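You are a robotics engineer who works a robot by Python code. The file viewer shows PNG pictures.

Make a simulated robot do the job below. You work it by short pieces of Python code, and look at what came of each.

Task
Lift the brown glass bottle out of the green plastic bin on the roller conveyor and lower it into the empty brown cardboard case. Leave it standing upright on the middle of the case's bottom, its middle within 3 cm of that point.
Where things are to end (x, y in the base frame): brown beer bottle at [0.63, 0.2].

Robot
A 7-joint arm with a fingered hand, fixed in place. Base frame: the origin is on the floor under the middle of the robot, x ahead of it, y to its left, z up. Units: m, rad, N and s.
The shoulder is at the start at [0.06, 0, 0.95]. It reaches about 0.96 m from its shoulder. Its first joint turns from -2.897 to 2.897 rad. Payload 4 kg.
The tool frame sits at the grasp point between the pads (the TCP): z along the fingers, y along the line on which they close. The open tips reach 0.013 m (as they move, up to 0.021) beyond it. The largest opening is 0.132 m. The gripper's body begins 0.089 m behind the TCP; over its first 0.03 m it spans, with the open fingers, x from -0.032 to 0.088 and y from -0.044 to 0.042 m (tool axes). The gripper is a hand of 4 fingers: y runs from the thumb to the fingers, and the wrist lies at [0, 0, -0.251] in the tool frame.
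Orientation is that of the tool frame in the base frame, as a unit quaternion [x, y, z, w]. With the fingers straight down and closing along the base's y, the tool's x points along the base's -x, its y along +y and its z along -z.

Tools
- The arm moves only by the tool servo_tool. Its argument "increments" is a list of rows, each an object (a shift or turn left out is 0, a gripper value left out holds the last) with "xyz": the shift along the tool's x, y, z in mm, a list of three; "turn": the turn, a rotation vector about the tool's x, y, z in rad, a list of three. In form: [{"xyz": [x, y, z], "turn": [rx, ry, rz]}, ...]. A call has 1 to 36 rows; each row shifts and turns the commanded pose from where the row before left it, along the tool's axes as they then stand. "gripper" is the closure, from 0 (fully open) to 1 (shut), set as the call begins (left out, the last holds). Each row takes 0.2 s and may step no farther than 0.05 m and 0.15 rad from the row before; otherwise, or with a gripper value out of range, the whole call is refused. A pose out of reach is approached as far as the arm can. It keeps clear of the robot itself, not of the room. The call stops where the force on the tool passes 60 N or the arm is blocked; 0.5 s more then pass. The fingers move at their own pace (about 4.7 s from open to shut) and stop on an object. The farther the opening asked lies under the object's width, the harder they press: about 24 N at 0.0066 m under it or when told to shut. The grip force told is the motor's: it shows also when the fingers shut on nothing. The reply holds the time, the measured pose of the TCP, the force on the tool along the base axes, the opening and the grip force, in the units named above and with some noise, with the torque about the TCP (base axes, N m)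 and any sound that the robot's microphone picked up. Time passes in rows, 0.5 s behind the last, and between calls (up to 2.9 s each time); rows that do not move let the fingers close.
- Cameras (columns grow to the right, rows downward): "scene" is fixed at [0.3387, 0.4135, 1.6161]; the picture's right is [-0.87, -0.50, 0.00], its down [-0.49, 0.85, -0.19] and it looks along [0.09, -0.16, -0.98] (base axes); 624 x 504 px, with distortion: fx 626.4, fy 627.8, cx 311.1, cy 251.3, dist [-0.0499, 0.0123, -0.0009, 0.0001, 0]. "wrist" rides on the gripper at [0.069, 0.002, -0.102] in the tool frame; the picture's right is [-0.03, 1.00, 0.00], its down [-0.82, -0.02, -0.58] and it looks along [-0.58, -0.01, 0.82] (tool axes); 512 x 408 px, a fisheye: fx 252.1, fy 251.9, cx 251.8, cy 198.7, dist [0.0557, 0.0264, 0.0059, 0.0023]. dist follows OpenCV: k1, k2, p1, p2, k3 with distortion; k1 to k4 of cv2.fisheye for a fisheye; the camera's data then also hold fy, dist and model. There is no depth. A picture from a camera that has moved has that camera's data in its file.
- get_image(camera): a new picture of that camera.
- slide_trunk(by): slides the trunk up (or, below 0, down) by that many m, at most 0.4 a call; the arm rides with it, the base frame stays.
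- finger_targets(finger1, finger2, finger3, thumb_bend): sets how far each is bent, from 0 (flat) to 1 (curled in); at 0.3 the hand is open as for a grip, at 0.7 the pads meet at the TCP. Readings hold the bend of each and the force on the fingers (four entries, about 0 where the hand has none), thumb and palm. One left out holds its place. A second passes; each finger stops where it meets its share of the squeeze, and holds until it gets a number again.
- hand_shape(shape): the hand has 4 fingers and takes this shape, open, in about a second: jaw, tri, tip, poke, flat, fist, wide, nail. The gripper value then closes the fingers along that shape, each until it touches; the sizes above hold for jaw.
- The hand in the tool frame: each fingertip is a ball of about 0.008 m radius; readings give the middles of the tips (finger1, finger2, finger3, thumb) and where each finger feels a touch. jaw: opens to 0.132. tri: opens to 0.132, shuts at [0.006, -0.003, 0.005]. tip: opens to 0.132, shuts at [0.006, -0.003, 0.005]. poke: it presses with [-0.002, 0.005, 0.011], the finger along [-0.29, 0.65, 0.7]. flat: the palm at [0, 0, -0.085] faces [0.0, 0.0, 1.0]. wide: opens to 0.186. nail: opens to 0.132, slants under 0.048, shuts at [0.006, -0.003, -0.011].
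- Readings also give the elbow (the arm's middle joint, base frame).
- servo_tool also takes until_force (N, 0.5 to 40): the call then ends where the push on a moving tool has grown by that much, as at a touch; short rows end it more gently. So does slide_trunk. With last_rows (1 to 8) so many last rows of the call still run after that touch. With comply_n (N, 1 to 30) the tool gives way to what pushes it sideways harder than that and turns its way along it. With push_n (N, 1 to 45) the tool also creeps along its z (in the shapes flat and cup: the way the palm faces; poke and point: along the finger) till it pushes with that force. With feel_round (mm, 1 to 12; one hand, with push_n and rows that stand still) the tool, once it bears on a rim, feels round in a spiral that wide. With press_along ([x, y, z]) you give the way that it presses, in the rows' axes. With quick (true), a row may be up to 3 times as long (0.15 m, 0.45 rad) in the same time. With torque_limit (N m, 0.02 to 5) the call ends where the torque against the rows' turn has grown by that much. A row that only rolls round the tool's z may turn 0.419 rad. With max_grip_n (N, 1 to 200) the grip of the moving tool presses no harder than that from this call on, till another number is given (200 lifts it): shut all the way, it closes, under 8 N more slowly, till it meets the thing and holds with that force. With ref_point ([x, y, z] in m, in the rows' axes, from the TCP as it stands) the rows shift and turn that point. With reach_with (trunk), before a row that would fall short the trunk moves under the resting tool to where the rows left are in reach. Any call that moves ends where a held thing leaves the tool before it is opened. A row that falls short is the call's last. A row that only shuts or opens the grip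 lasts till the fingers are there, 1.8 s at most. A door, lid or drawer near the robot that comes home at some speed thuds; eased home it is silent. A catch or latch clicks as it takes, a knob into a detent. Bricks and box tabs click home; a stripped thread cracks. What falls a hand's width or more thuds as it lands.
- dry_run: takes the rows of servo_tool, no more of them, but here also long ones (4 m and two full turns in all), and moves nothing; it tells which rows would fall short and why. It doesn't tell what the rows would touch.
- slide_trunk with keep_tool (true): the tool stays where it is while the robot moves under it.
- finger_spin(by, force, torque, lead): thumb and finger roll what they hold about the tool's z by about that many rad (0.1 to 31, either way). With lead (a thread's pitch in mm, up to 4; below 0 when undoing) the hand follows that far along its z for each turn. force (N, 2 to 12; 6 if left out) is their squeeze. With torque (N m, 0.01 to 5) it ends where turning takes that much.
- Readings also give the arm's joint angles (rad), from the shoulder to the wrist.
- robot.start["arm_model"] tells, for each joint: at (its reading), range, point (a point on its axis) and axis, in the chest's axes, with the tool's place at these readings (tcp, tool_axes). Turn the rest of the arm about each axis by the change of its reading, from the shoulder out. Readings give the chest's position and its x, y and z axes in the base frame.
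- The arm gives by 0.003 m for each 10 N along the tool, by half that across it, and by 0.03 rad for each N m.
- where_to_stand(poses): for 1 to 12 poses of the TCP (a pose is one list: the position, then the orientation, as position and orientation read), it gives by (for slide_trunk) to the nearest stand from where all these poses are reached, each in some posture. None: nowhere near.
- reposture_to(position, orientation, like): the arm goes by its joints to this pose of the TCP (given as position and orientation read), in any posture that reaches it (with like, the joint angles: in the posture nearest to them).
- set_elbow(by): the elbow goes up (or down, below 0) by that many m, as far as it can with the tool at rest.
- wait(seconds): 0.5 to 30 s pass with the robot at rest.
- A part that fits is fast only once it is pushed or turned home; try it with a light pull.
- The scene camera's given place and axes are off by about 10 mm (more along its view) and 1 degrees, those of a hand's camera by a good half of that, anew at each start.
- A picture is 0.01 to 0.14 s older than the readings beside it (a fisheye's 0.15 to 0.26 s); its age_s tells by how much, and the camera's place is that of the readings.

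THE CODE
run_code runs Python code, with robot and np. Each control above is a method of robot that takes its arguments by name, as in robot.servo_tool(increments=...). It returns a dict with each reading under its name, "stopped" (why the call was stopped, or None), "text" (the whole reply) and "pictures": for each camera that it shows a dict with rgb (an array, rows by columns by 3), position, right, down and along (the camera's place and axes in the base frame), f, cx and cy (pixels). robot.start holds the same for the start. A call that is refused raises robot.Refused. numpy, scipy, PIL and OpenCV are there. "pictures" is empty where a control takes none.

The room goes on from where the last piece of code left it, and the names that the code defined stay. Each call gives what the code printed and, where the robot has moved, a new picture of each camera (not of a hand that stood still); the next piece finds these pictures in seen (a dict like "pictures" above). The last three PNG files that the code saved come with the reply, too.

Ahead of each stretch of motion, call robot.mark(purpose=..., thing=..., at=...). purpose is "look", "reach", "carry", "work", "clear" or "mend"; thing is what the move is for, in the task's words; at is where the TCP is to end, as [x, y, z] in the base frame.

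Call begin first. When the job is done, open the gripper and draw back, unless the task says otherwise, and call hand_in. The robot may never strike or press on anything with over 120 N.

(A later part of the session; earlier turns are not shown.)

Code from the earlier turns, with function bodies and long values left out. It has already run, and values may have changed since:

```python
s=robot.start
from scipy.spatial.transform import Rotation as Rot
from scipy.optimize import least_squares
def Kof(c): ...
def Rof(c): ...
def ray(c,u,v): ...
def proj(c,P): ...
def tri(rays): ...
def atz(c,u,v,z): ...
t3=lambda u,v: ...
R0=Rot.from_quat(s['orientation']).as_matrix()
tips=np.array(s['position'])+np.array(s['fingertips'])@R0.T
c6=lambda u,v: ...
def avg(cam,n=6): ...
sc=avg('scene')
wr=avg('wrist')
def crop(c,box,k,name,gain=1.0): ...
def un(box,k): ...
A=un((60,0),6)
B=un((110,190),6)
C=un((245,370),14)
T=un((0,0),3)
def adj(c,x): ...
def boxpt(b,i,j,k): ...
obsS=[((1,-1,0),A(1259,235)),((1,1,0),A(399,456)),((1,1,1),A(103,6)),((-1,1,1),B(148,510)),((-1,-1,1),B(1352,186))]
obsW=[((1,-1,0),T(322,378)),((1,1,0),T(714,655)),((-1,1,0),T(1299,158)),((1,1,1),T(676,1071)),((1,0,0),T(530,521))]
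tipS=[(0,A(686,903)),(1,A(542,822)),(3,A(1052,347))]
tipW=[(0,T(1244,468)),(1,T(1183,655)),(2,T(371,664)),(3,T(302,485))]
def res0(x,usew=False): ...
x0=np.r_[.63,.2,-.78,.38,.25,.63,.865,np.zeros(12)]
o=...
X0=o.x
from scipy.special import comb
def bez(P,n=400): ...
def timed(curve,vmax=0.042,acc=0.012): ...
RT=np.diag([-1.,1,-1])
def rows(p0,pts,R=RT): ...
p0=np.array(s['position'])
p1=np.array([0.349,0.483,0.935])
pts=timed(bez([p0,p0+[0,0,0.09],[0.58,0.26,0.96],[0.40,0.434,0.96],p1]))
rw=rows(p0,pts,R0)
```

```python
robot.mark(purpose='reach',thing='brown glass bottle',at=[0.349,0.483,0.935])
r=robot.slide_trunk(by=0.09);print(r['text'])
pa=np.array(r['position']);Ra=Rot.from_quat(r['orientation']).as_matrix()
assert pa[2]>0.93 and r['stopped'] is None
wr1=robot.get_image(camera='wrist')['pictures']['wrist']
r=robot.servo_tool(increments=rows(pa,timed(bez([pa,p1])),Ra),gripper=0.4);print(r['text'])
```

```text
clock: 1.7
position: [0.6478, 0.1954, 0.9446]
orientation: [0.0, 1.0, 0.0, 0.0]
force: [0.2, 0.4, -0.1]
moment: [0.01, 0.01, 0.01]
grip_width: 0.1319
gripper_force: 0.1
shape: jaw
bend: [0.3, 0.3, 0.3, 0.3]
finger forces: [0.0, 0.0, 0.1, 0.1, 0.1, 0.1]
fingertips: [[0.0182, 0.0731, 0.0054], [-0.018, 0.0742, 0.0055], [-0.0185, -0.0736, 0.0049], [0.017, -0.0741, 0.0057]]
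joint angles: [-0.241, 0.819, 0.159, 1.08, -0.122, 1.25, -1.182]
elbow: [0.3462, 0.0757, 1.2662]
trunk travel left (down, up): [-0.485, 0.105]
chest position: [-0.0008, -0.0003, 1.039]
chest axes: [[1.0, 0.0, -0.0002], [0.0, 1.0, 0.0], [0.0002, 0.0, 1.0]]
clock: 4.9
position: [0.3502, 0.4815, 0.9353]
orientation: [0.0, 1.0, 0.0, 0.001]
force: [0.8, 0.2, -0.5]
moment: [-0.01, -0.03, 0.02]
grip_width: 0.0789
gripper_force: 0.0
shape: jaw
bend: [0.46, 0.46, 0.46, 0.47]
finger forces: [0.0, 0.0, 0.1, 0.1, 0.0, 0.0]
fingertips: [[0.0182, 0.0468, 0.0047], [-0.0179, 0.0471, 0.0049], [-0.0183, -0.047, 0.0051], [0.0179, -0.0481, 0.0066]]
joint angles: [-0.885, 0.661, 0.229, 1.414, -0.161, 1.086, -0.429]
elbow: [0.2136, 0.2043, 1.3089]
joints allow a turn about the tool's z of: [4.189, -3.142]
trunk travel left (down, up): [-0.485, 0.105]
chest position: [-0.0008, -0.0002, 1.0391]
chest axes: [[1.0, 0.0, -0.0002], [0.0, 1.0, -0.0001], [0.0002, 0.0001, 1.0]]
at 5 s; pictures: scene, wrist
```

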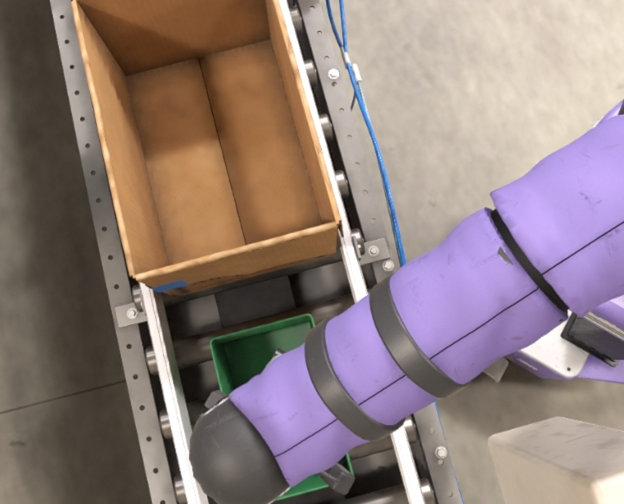

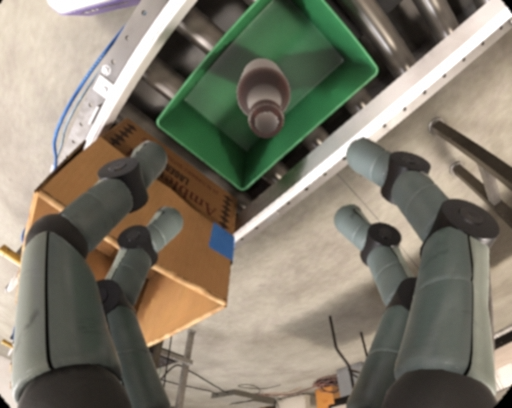

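```python
r2=r
wr2=avg('wrist');sc2=avg('scene')
print(wr2['position'],wr2['along'],wr1['position'])
crop(wr2,(220,48,310,148),12,'a.png',1.4)
crop(wr2,(0,0,400,360),4,'b.png',1.1)
crop(wr1,(0,0,512,408),3,'c.png',1.1)
```

```text
[0.2825 0.484  1.0362] [ 0.5798 -0.016  -0.8147] [0.5792 0.1971 1.0457]
at 5 s; pictures: a.png, b.png, c.png
```

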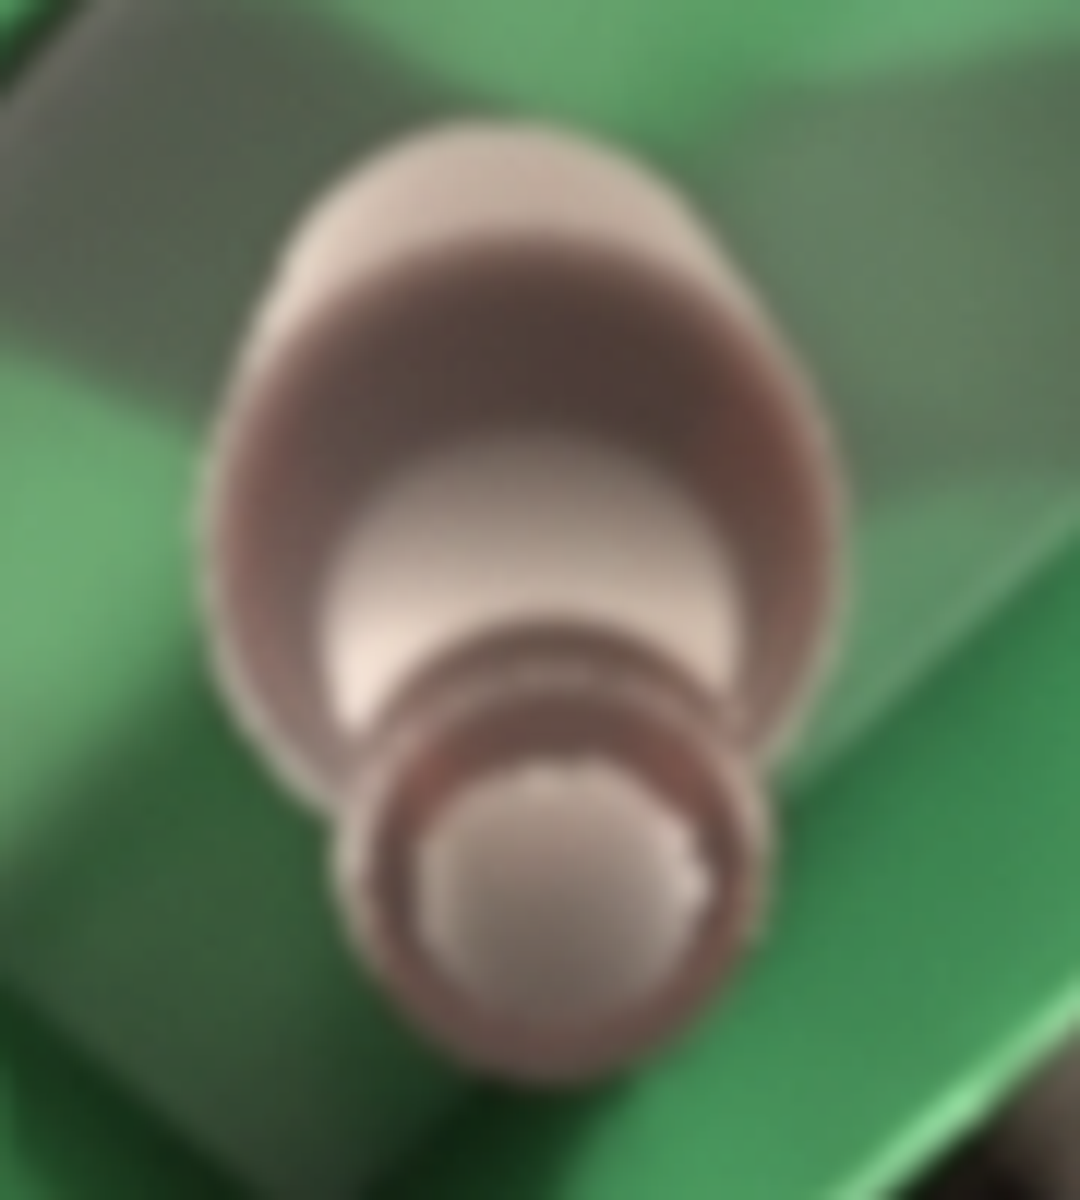

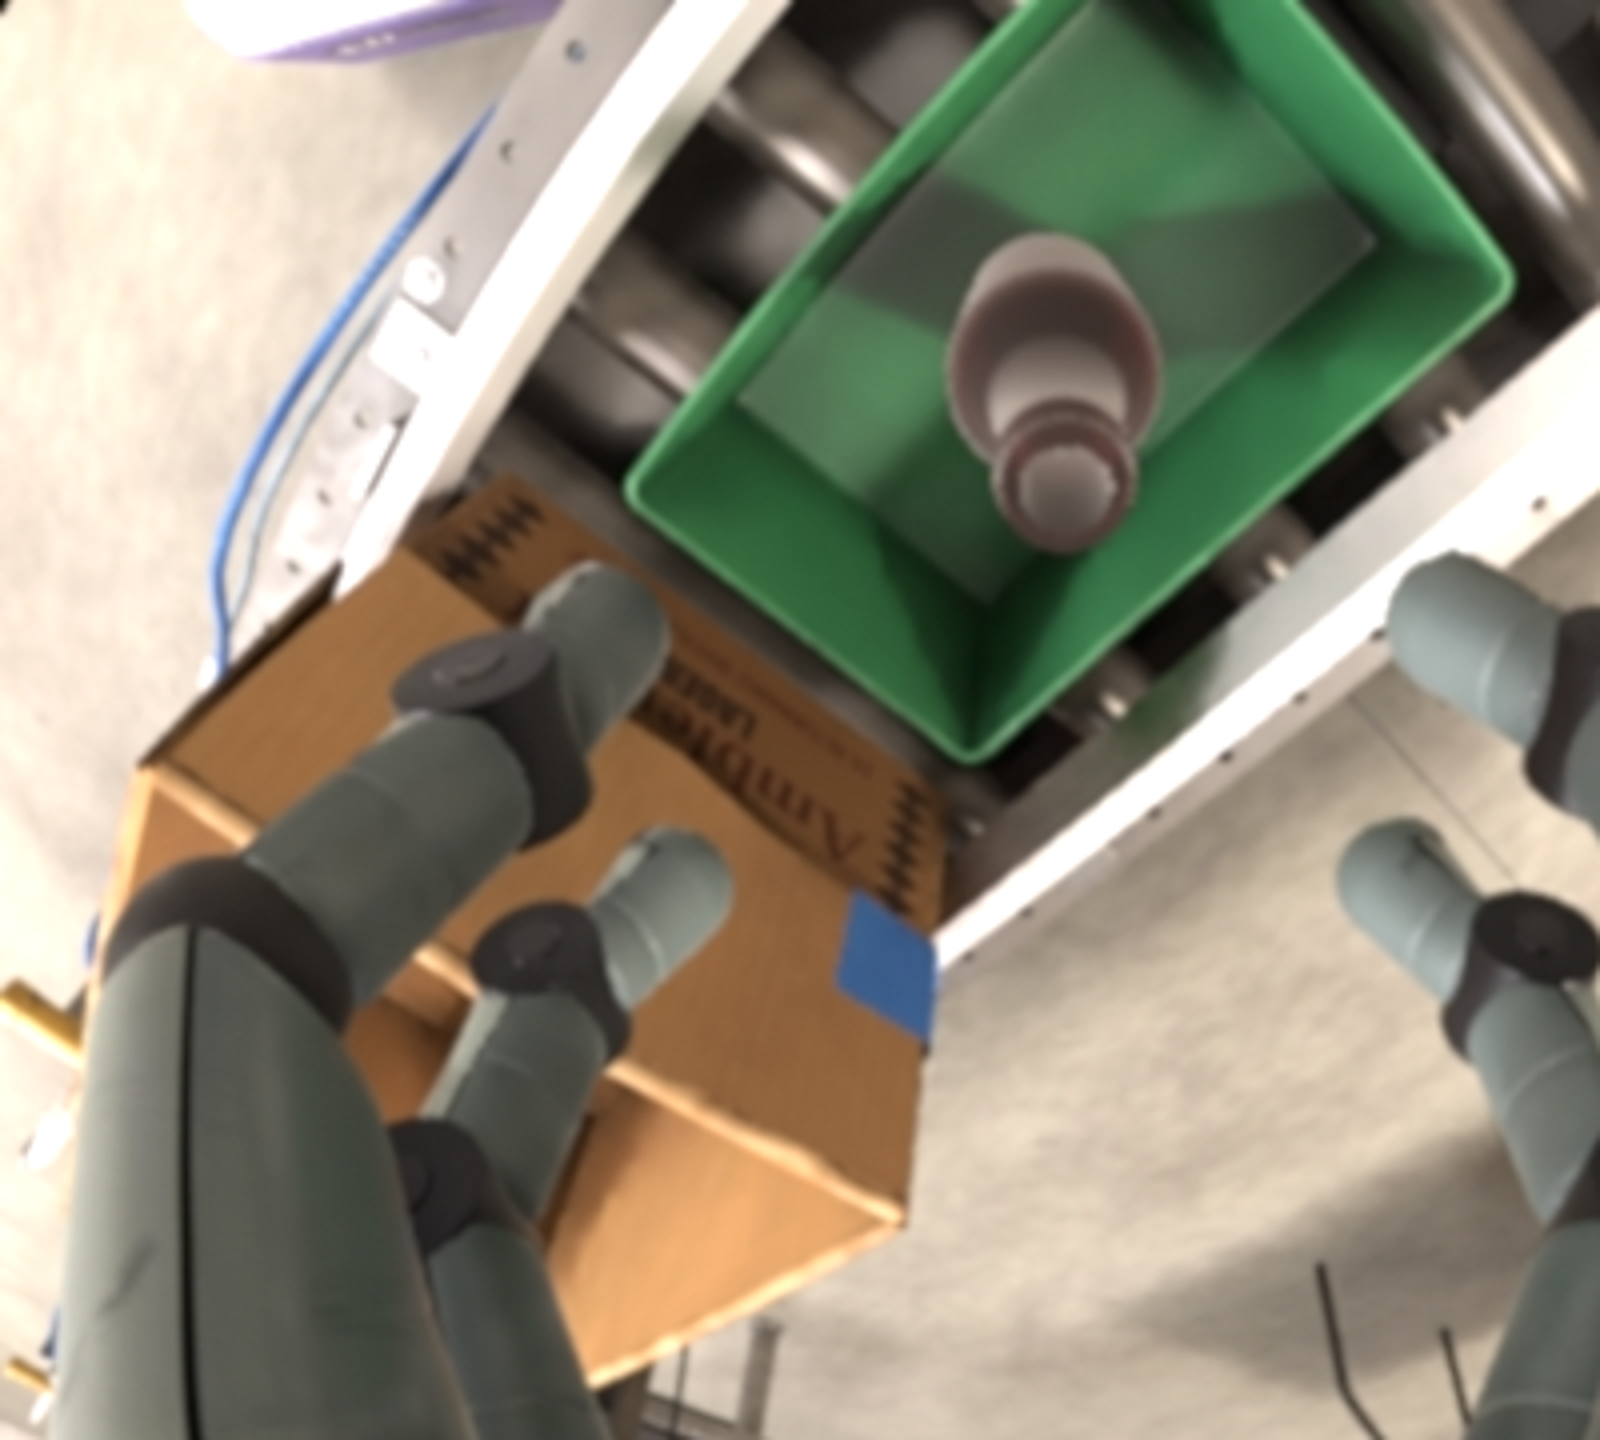

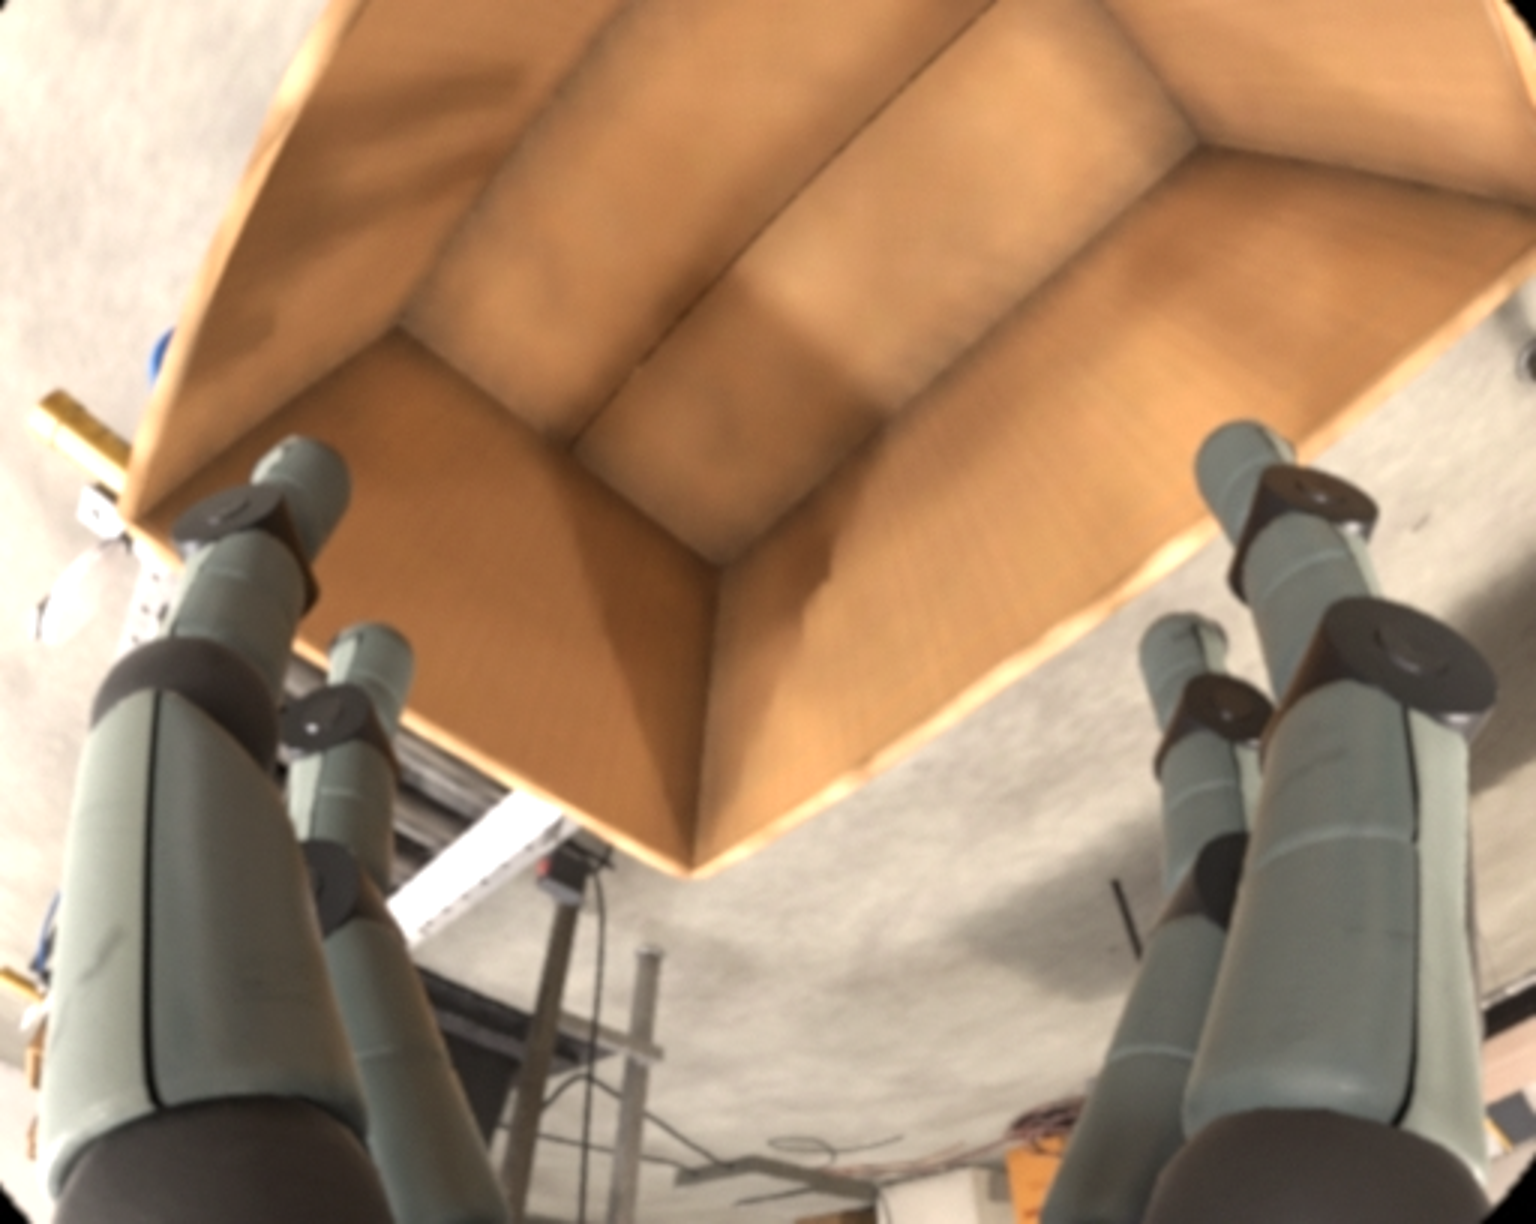

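```python
D=un((220,48),12);F=un((0,0),4);G=un((190,300),6)
obsW1=[((1,-1,0),T(398,326)),((1,1,0),T(720,568)),((-1,1,0),T(1201,145)),((1,1,1),T(692,868)),((1,0,0),T(570,452)),((1,-1,1),T(137,519))]
obsW2=[((-1,-1,1),F(157,783)),((-1,1,1),F(880,1215))]
free=[(G(128,245),F(968,760)),(G(726,88),F(630,492)),(G(714,135),F(736,402)),(G(418,1113),F(1373,241)),(G(203,262),F(985,608)),
      (T(1164,796),F(424,279)),(T(1193,924),F(507,151)),(T(1219,1014),F(575,50)),(C(432,635),D(558,895))]
R2=Rot.from_quat(r2['orientation']).as_matrix()
tips2=np.array(r2['position'])+np.array(r2['fingertips'])@R2.T
tipW2=[(0,F(1450,614)),(1,F(1393,873)),(2,F(679,879)),(3,F(604,626))]
def res1(x,usew):
    S=adj(sc,x[7:13]);W=adj(wr,x[13:19]+x[19:25]);W1=adj(wr1,x[13:19]+x[25:31]);W2=adj(wr2,x[13:19]+x[31:37]);r=[]
    for cam,ob in((S,obsS),(W,obsW),(W1,obsW1),(W2,obsW2)):
        for ijk,p in ob:r+=list((proj(cam,boxpt(x[:7],*ijk))[0]-p)/0.8)
    for i,p in tipS:r+=list((proj(S,tips[i])[0]-p)/2)
    if usew:
        for i,p in tipW:r+=list((proj(W,tips[i])[0]-p)/3)
        for i,p in tipW2:r+=list((proj(W2,tips2[i])[0]-p)/3)
    for P,(a,b) in zip(x[37:].reshape(-1,3),free):
        r+=list((proj(S,P)[0]-a)/.7)+list((proj(W2,P)[0]-b)/.7)
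    r+=list(x[7:10]/[.007,.007,.015])+list(x[10:13]/0.012)+list(x[13:16]/[.004,.004,.008])+list(x[16:19]/0.008)
    r+=list(x[19:37]/np.tile([.0006]*3+[.0015]*3,3))
    r+=[(x[0]-.63)/.004,(x[1]-.2)/.004]
    return np.array(r)
x0=np.r_[X0,np.zeros(18),np.concatenate([tri([ray(sc,*a),ray(wr2,*b)])[0] for a,b in free])]
for uw in (False,True):
    o=least_squares(res1,x0,args=(uw,));sd=np.sqrt(np.diag(np.linalg.inv(o.jac.T@o.jac)))
    print(o.x[:19],o.cost,sd[:7]);print(o.x[37:].reshape(-1,3),sd[-3:])
X1=o.x;W2=adj(wr2,X1[13:19]+X1[31:37]);S=adj(sc,X1[7:13]);top=X1[-3:]
# profile from silhouette points: closest approach of each ray to the axis
def sil(c,p,ax):
    o,d=ray(c,*p);t=np.dot(ax[:2]-o[:2],d[:2])/np.dot(d[:2],d[:2]);P=o+t*d;return round(P[2],4),round(np.linalg.norm(P[:2]-ax[:2]),4)
for p in [(335,860),(776,850),(325,640),(742,630),(196,540),(850,540),(290,255),(700,225)]:print(p,sil(W2,D(*p),top))
for p,rad in [((500,120),.03),((525,240),.03),((535,432),.018),((548,618),.014),((552,672),.0135)]:
    o,d=ray(W2,*D(*p));t=(np.linalg.norm(top[:2]-o[:2])-rad)/np.linalg.norm(d[:2]);print(p,o+t*d)
```

```text
[ 0.6308  0.2028 -0.7793  0.3866  0.2555  0.6252  0.8563  0.0011 -0.0052
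 -0.0061 -0.0154 -0.0044 -0.0038 -0.0005 -0.0002  0.0044 -0.0052 -0.0159
 -0.0084] 17.79974054258943 [0.0022 0.0017 0.0027 0.0014 0.0012 0.0051 0.0049]
[[0.4768 0.4582 0.744 ]
 [0.3757 0.3569 0.7407]
 [0.3762 0.362  0.6281]
 [0.316  0.6147 0.627 ]
 [0.4765 0.459  0.6216]
 [0.311  0.213  0.5948]
 [0.2633 0.2675 0.5992]
 [0.2273 0.3027 0.5953]
 [0.3466 0.4889 0.8478]] [0.0025 0.0019 0.0064]
[ 0.6325  0.2023 -0.7787  0.3864  0.2556  0.6189  0.8501 -0.0001 -0.0061
 -0.0002 -0.0161 -0.0043 -0.0043 -0.0007 -0.0026  0.0104 -0.0056 -0.0164
 -0.0089] 20.658799618389914 [0.0011 0.0009 0.0024 0.0014 0.0011 0.0018 0.0012]
[[0.4785 0.4577 0.7378]
 [0.3773 0.3563 0.7344]
 [0.3777 0.3614 0.6222]
 [0.3175 0.6142 0.6205]
 [0.478  0.4585 0.6157]
 [0.3126 0.2124 0.5889]
 [0.2649 0.2669 0.5931]
 [0.2288 0.302  0.5893]
 [0.3482 0.4884 0.8412]] [0.0015 0.0008 0.0043]
(335, 860) (np.float64(0.8395), np.float64(0.0142))
(776, 850) (np.float64(0.8456), np.float64(0.014))
(325, 640) (np.float64(0.7852), np.float64(0.0171))
(742, 630) (np.float64(0.7944), np.float64(0.0166))
(196, 540) (np.float64(0.7831), np.float64(0.029))
(850, 540) (np.float64(0.7983), np.float64(0.0269))
(290, 255) (np.float64(0.6039), np.float64(0.0308))
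(700, 225) (np.float64(0.6186), np.float64(0.0308))
(500, 120) [0.318  0.4886 0.6059]
(525, 240) [0.3179 0.4887 0.7471]
(535, 432) [0.3301 0.4887 0.7766]
(548, 618) [0.3342 0.4883 0.8248]
(552, 672) [0.3347 0.4882 0.8373]
at 5 s; pictures: none, as the robot has not moved
```

```python
pg=np.array([0.348,0.4885,0.803])
robot.mark(purpose='reach',thing='brown glass bottle',at=pg.tolist())
pb=np.array(r2['position'])
r=robot.servo_tool(increments=rows(pb,timed(bez([pb,pg+[0,0,0.10],pg+[0,0,0.05],pg]),vmax=0.028,acc=0.009),R2),gripper=0.58);print(r['text'])
r3=r;wr3=avg('wrist',4)
crop(wr3,(100,40,420,408),4,'a.png',1.3)
```

```text
clock: 6.9
position: [0.347, 0.49, 0.8014]
orientation: [0.0, 1.0, 0.0, 0.001]
force: [-0.4, 0.4, -0.2]
moment: [0.01, -0.01, 0.0]
grip_width: 0.0551
gripper_force: 0.1
shape: jaw
bend: [0.53, 0.53, 0.53, 0.53]
finger forces: [0.0, 0.0, 0.1, 0.0, 0.1, 0.0]
fingertips: [[0.0181, 0.0343, 0.0045], [-0.0177, 0.0348, 0.0049], [-0.0169, -0.0359, 0.005], [0.0187, -0.036, 0.0051]]
joint angles: [-0.915, 0.86, 0.199, 1.482, -0.209, 0.819, -0.382]
elbow: [0.2418, 0.2449, 1.2534]
joints allow a turn about the tool's z of: [4.189, -3.142]
trunk travel left (down, up): [-0.485, 0.105]
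chest position: [-0.0008, -0.0002, 1.0391]
chest axes: [[1.0, 0.0, -0.0002], [0.0, 1.0, -0.0001], [0.0002, 0.0001, 1.0]]
at 7 s; pictures: scene, wrist, a.png
```

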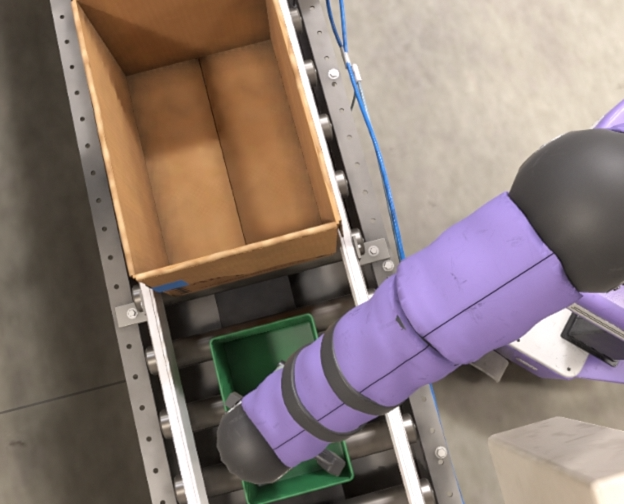

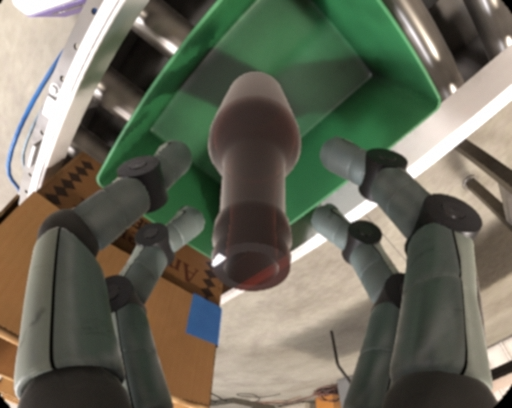

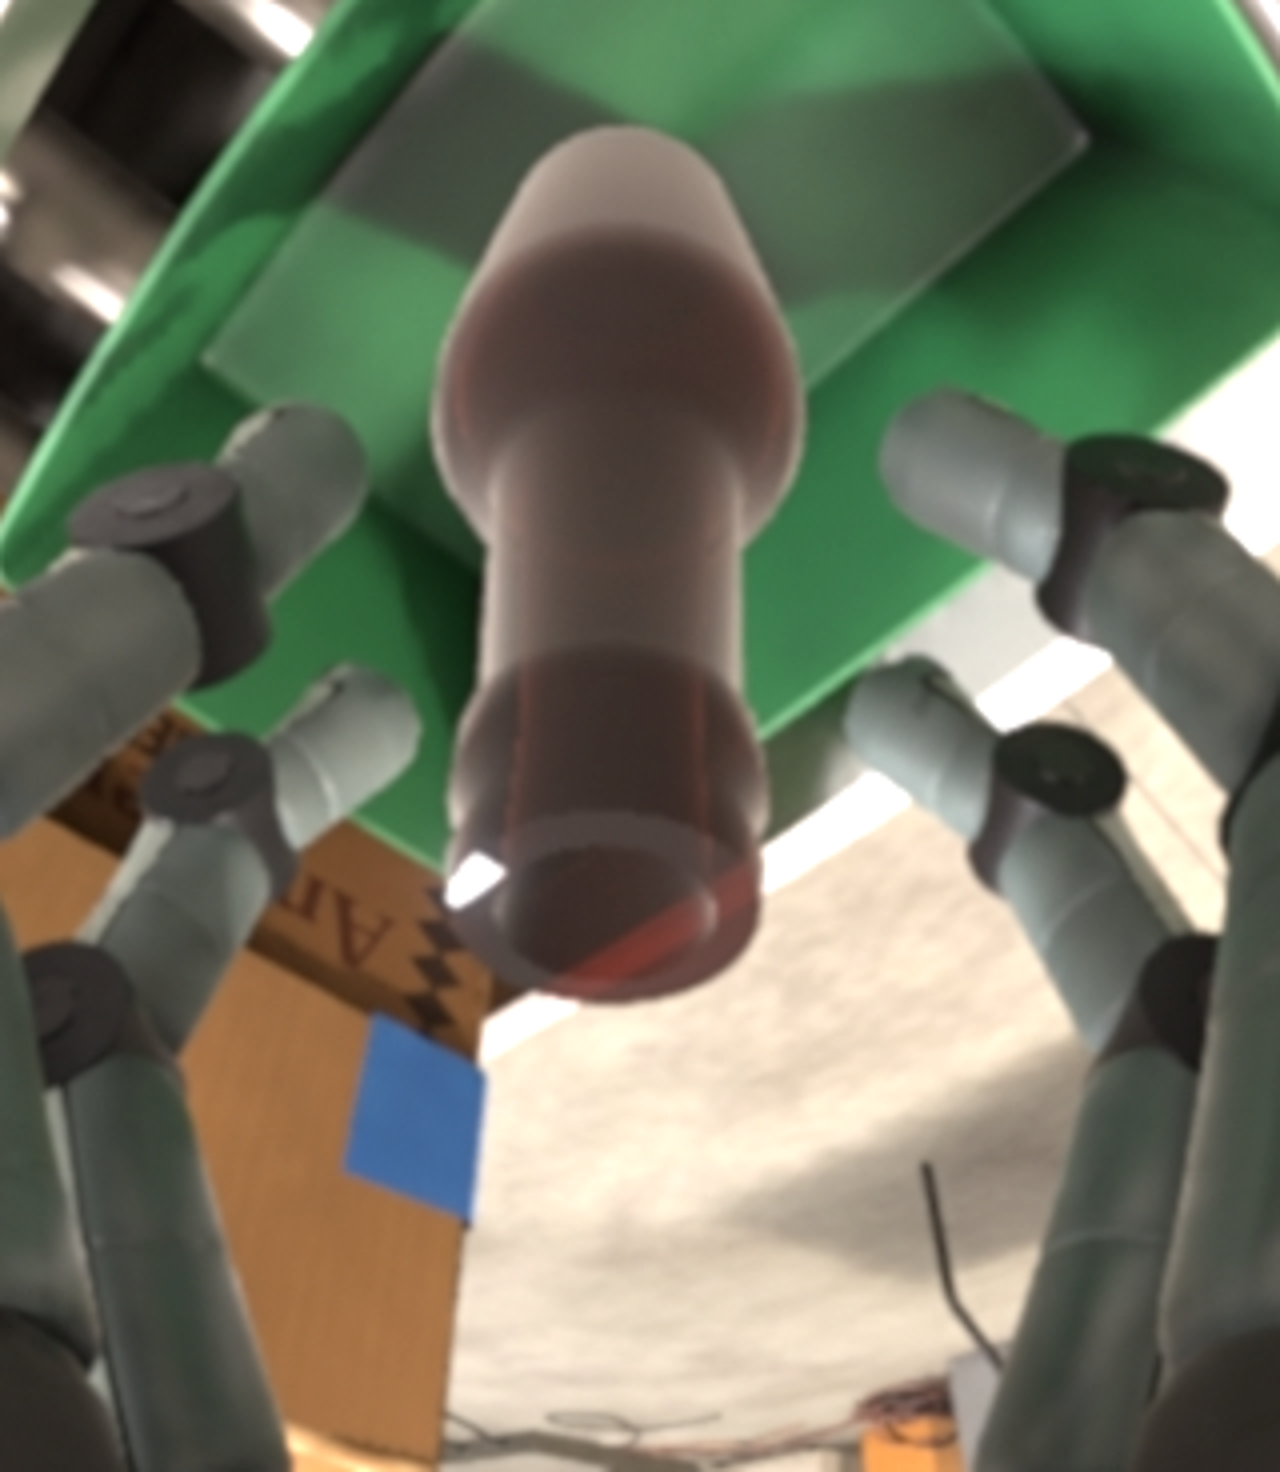

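```python
H=un((100,40),4)
W3=adj(wr3,X1[13:19])
print(wr3['position'],wr3['along'])
m,e=tri([ray(W3,*H(604,912)),ray(W2,*D(558,895)),ray(S,*C(432,635))]);print(m,e)
print(tri([ray(W3,*H(604,912)),ray(W2,*D(558,895))]))
R3=Rot.from_quat(r3['orientation']).as_matrix()
tips3=np.array(r3['position'])+np.array(r3['fingertips'])@R3.T
print(tips3.mean(0),(proj(W3,tips3)-[100,40]+.5)*4)
for p in [(445,900),(762,900),(449,790),(766,780),(480,660),(744,660),(486,560),(744,560),(488,500),(742,490),(432,410),(803,400)]:print(p,sil(W3,H(*p),m))
```

```text
[0.2795 0.492  0.9045] [ 0.5778 -0.0163 -0.8159]
[0.348  0.4882 0.8425] [np.float64(0.00024749050709783145), np.float64(0.00030166692022405106), np.float64(0.00020124809054954964)]
(array([0.3476, 0.4882, 0.843 ]), [np.float64(0.00018689677704325028), np.float64(0.0001868967770432636)])
[0.3465 0.4893 0.7965] [[944.7539 449.88  ]
 [904.6726 704.3045]
 [354.8766 704.1386]
 [301.1645 452.4967]]
(445, 900) (np.float64(0.8441), np.float64(0.013))
(762, 900) (np.float64(0.8431), np.float64(0.0125))
(449, 790) (np.float64(0.8323), np.float64(0.0144))
(766, 780) (np.float64(0.8299), np.float64(0.0141))
(480, 660) (np.float64(0.8132), np.float64(0.0139))
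(744, 660) (np.float64(0.8119), np.float64(0.0137))
(486, 560) (np.float64(0.795), np.float64(0.0156))
(744, 560) (np.float64(0.7933), np.float64(0.0154))
(488, 500) (np.float64(0.7816), np.float64(0.0171))
(742, 490) (np.float64(0.7766), np.float64(0.0168))
(432, 410) (np.float64(0.7702), np.float64(0.0279))
(803, 400) (np.float64(0.7637), np.float64(0.0282))
at 7 s; pictures: none, as the robot has not moved
```

```python
robot.mark(purpose='reach',thing='brown glass bottle',at=[0.348,0.489,0.802])
r=robot.servo_tool(increments=[{'xyz':[-1.0,-1.0,0]}]+[{'xyz':[0,0,0]}]*8,gripper=1.0,max_grip_n=15);print(r['text'])
r4=r;wr4=avg('wrist',3)
crop(wr4,(100,40,420,408),4,'a.png',1.3)
```

```text
clock: 9.7
position: [0.3471, 0.4878, 0.8027]
orientation: [0.0, 1.0, 0.0, 0.001]
force: [0.0, -0.2, -0.2]
mean force: [0.01, -0.2, 0.13]
moment: [0.04, -0.01, 0.01]
grip_width: 0.0039
gripper_force: 10.6
shape: jaw
bend: [0.71, 0.72, 0.69, 0.69]
finger forces: [14.5, 10.8, 14.0, 0.0, 10.4, 0.0]
fingertips: [[0.0178, 0.0079, 0.0051], [-0.0179, 0.0043, 0.0037], [-0.0183, -0.01, 0.0055], [0.0205, -0.0057, 0.0036]]
touch: [[0.013, 0.004, 0.0095], [-0.0136, 0.0025, 0.0076], [-0.0137, -0.0084, 0.0074], [0.0146, -0.0056, 0.0026]]
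joint angles: [-0.911, 0.857, 0.199, 1.489, -0.209, 0.815, -0.384]
elbow: [0.2406, 0.2467, 1.254]
joints allow a turn about the tool's z of: [4.189, -3.142]
trunk travel left (down, up): [-0.485, 0.105]
chest position: [-0.0008, -0.0001, 1.039]
chest axes: [[1.0, 0.0, -0.0002], [0.0, 1.0, -0.0002], [0.0002, 0.0002, 1.0]]
at 10 s; pictures: scene, wrist, a.png
```

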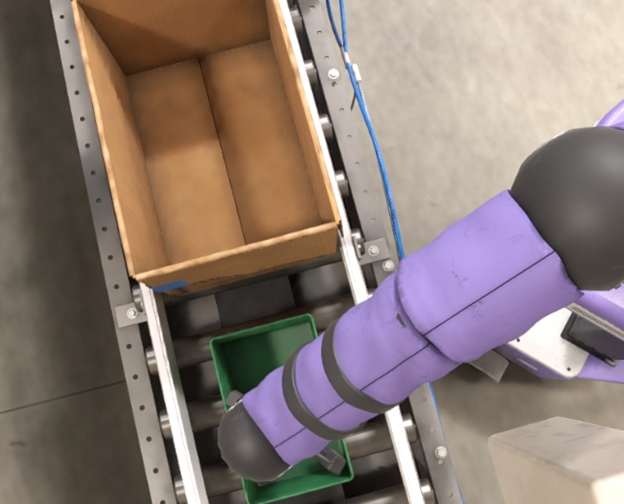

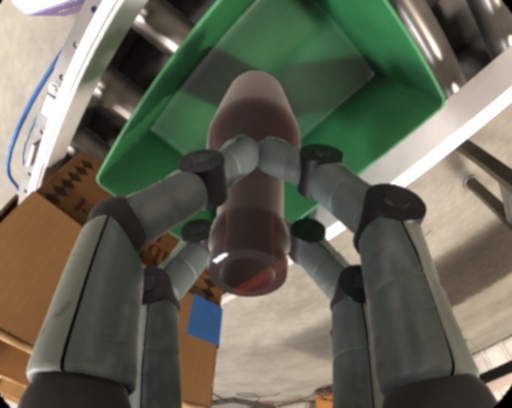

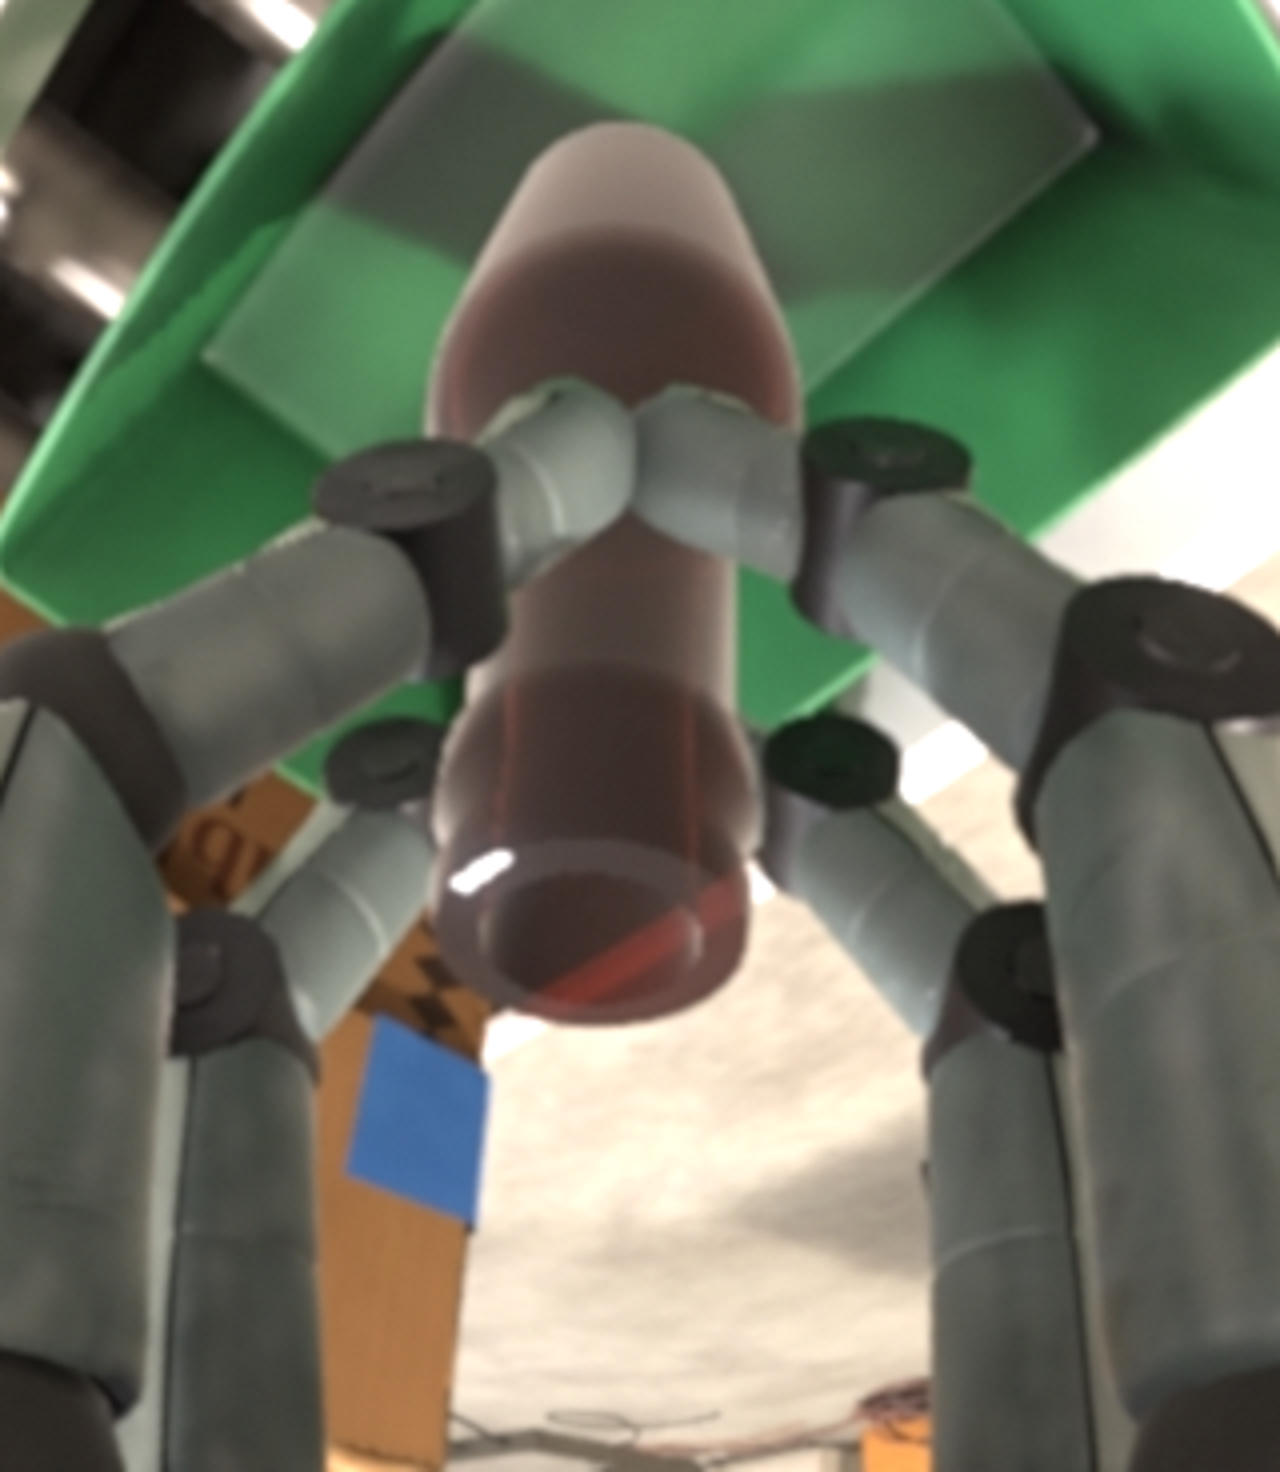

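```python
robot.mark(purpose='carry',thing='brown glass bottle',at=[0.63,0.2,0.803])
r=robot.servo_tool(increments=[{'xyz':[0,0,-d]} for d in (3,7,10,10,5)]);print(r['text'])
r5=r;wr5=avg('wrist',3)
crop(wr5,(100,40,420,408),4,'a.png',1.3)
```

```text
clock: 11.3
position: [0.3475, 0.4891, 0.8393]
orientation: [0.0, 1.0, 0.0, 0.001]
force: [0.1, 0.4, -2.6]
moment: [0.03, 0.0, 0.0]
grip_width: 0.0043
gripper_force: 14.7
shape: jaw
bend: [0.71, 0.72, 0.7, 0.69]
finger forces: [18.5, 14.5, 22.5, 0.1, 18.6, 0.0]
fingertips: [[0.0177, 0.0059, 0.0041], [-0.0177, 0.0038, 0.0028], [-0.0182, -0.0088, 0.0036], [0.0205, -0.0057, 0.0036]]
touch: [[0.015, 0.0039, 0.0092], [-0.0151, -0.0003, 0.006], [-0.0143, -0.008, 0.0078], [0.0157, -0.0043, 0.004]]
joint angles: [-0.904, 0.801, 0.213, 1.477, -0.199, 0.885, -0.391]
elbow: [0.2336, 0.2347, 1.2707]
joints allow a turn about the tool's z of: [4.189, -3.142]
trunk travel left (down, up): [-0.485, 0.105]
chest position: [-0.0008, -0.0, 1.039]
chest axes: [[1.0, 0.0, -0.0002], [0.0, 1.0, -0.0003], [0.0002, 0.0003, 1.0]]
at 11 s; pictures: scene, wrist, a.png
```

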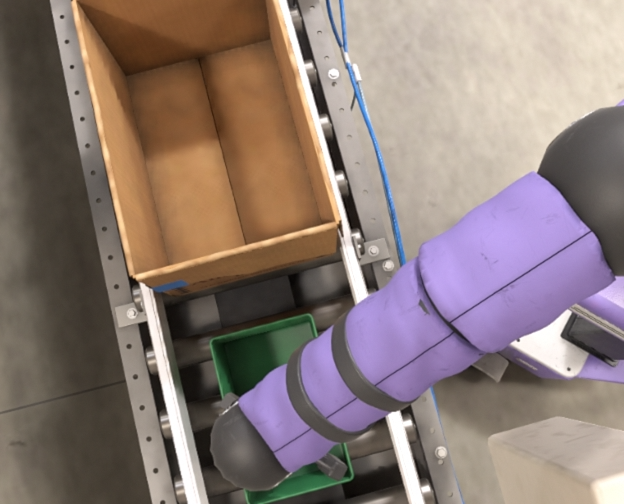

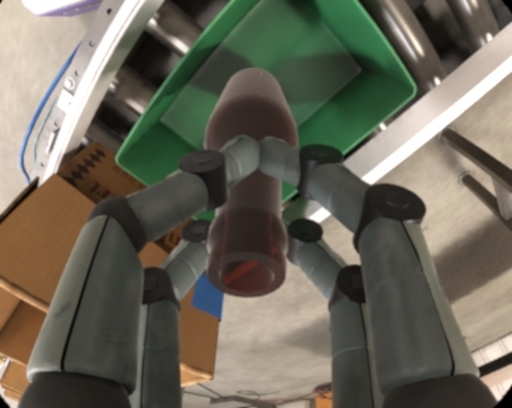

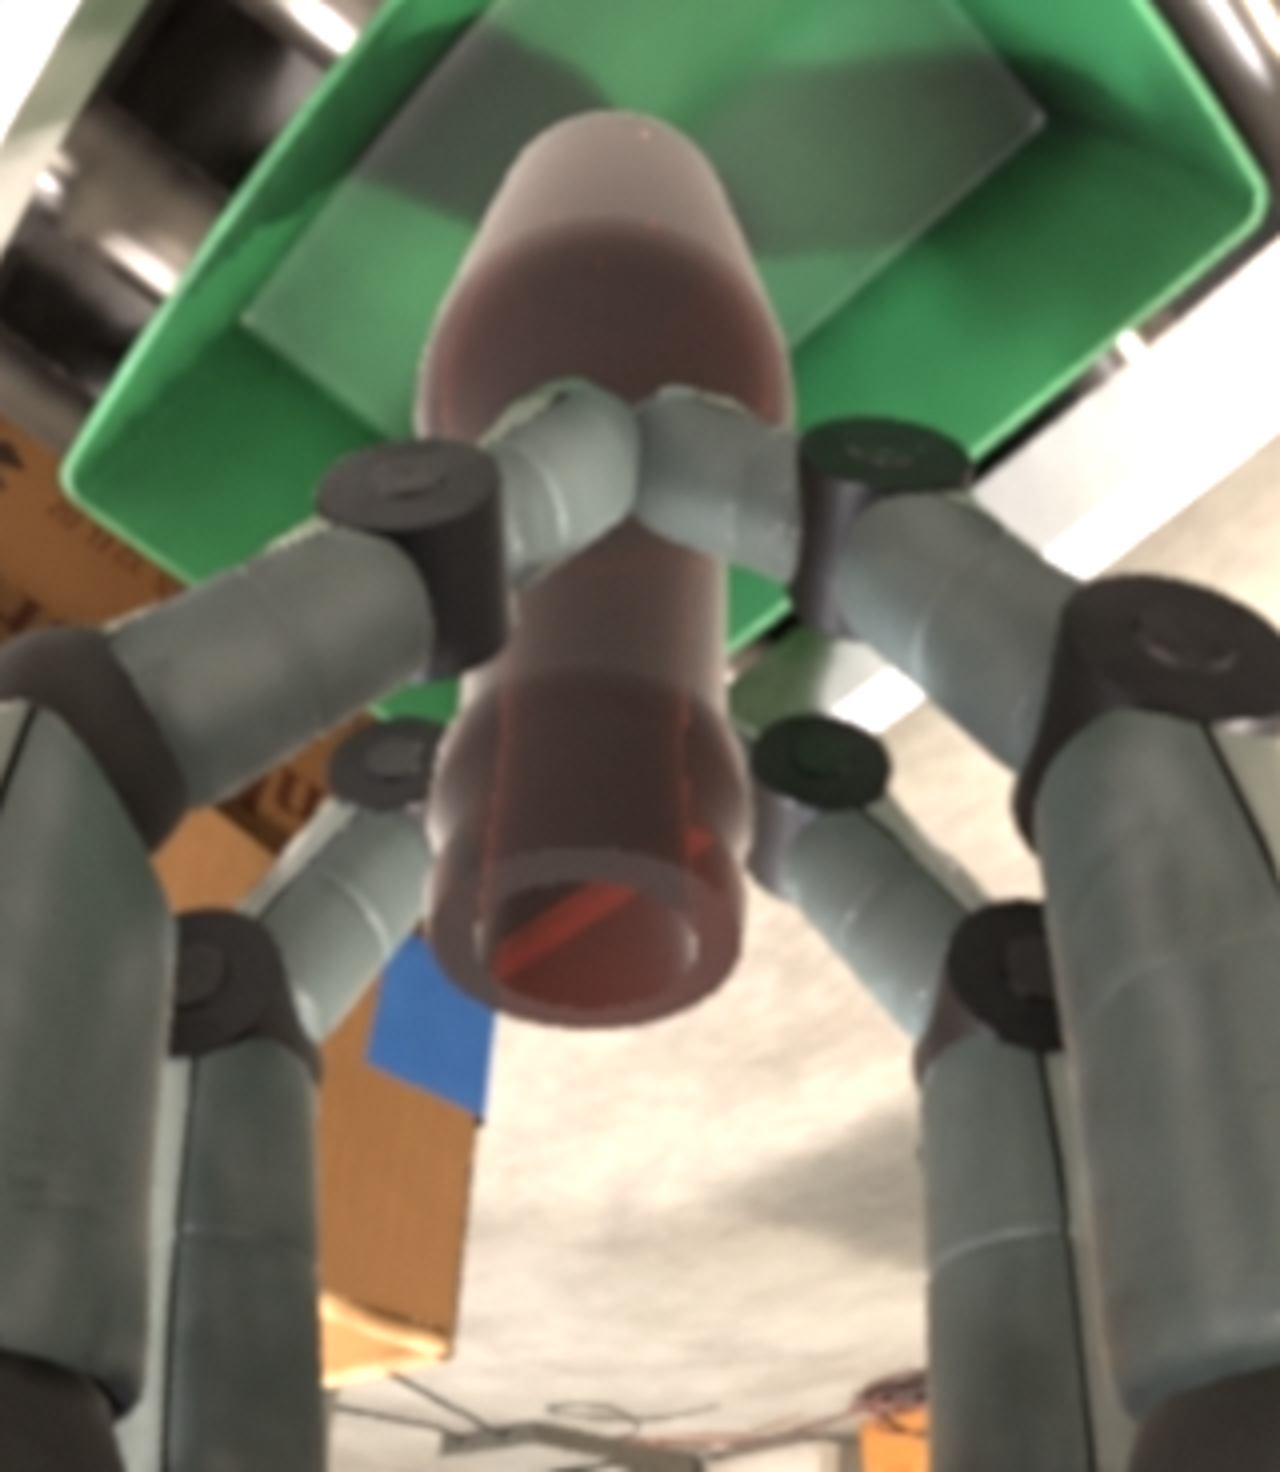

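```python
pc=np.array(r5['position']);R5=Rot.from_quat(r5['orientation']).as_matrix()
pe=np.array([0.631,0.202,0.822]);u=np.r_[(pe-pc)[:2],0];Lh=np.linalg.norm(u);u/=Lh
sz=np.vstack([bez([[0,pc[2]],[0,0.93]]),bez([[0,.93],[0,1.05],[0.06,1.092],[0.2,1.092]])[1:],bez([[.2,1.092],[Lh-.06,1.092],[Lh,1.06],[Lh,.95]])[1:],bez([[Lh,.95],[Lh,pe[2]]])[1:]])
curve=np.c_[pc[:2]+sz[:,:1]*u[:2],sz[:,1]]
pts=timed(curve,vmax=0.034,acc=0.008)
print(len(pts));print(np.c_[(pts-pc)@u,pts[:,2]-0.187])
print('wall at',(boxpt(X1[:7],-1,0,1)-pc)@u)
rw=rows(pc,pts,R5)
print(robot.dry_run(increments=rw)['text'])
```

```text
28
[[0.     0.6571]
 [0.     0.6697]
 [0.     0.6903]
 [0.     0.7188]
 [0.0001 0.7524]
 [0.0031 0.7859]
 [0.0114 0.8185]
 [0.0272 0.8481]
 [0.051  0.8716]
 [0.0805 0.8876]
 [0.1127 0.8972]
 [0.1459 0.9024]
 [0.1795 0.9047]
 [0.2131 0.9049]
 [0.2468 0.9036]
 [0.2802 0.9002]
 [0.3132 0.8936]
 [0.3446 0.8816]
 [0.3717 0.862 ]
 [0.3906 0.8344]
 [0.4004 0.8023]
 [0.4034 0.7688]
 [0.4035 0.7351]
 [0.4035 0.7015]
 [0.4035 0.673 ]
 [0.4035 0.6524]
 [0.4035 0.6398]
 [0.4035 0.635 ]]
wall at 0.21118882710264544
every row is in reach
fingertips at the last pose, as now bent (base frame): [[0.614, 0.207, 0.816], [0.65, 0.204, 0.817], [0.65, 0.192, 0.816], [0.612, 0.195, 0.817]]
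at 11 s; pictures: scene, wrist
```

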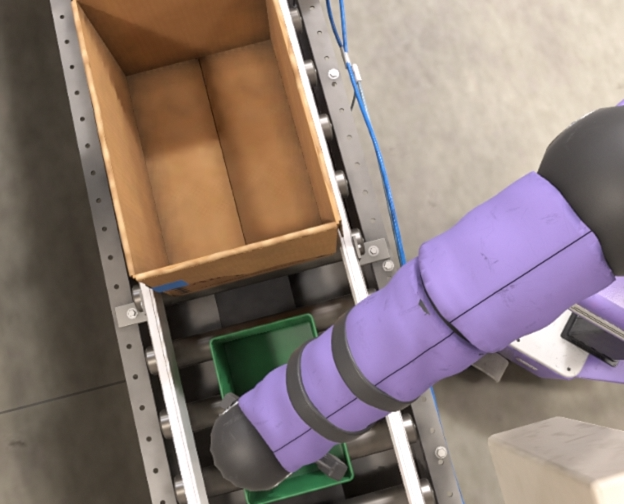

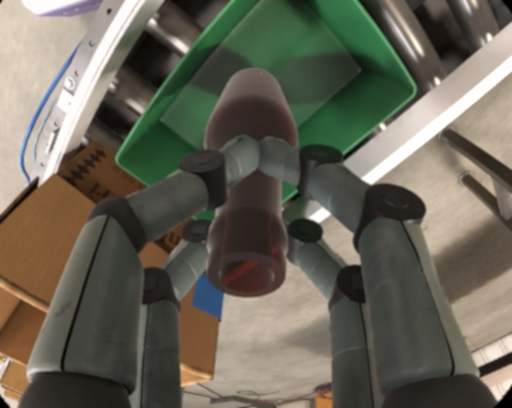

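```python
robot.mark(purpose='carry',thing='brown glass bottle',at=[0.631,0.202,0.803])
r=robot.servo_tool(increments=rw);print(r['text'])
r6=r;wr6=avg('wrist',3)
crop(wr6,(100,40,420,408),4,'a.png',1.3)
```

```text
clock: 17.2
position: [0.6308, 0.2011, 0.8199]
orientation: [0.0, 1.0, 0.0, 0.0]
force: [-0.5, 0.1, -2.4]
moment: [0.03, -0.04, 0.02]
grip_width: 0.0047
gripper_force: 15.4
shape: jaw
bend: [0.71, 0.73, 0.7, 0.69]
finger forces: [17.7, 14.5, 23.0, 0.0, 19.4, 0.0]
fingertips: [[0.0177, 0.0059, 0.0041], [-0.0177, 0.0038, 0.0028], [-0.0182, -0.0088, 0.0036], [0.0205, -0.0057, 0.0036]]
touch: [[0.0151, 0.0029, 0.0081], [-0.0153, -0.0011, 0.0065], [-0.014, -0.0068, 0.0074], [0.0161, -0.0038, 0.0037]]
joint angles: [-0.264, 0.92, 0.134, 1.283, -0.131, 0.948, -1.148]
elbow: [0.3631, 0.086, 1.232]
joints allow a turn about the tool's z of: [4.712, -2.269]
trunk travel left (down, up): [-0.485, 0.105]
chest position: [0.0018, -0.0005, 1.04]
chest axes: [[1.0, 0.0, -0.0005], [0.0, 1.0, -0.0002], [0.0005, 0.0002, 1.0]]
at 17 s; pictures: scene, wrist, a.png
```

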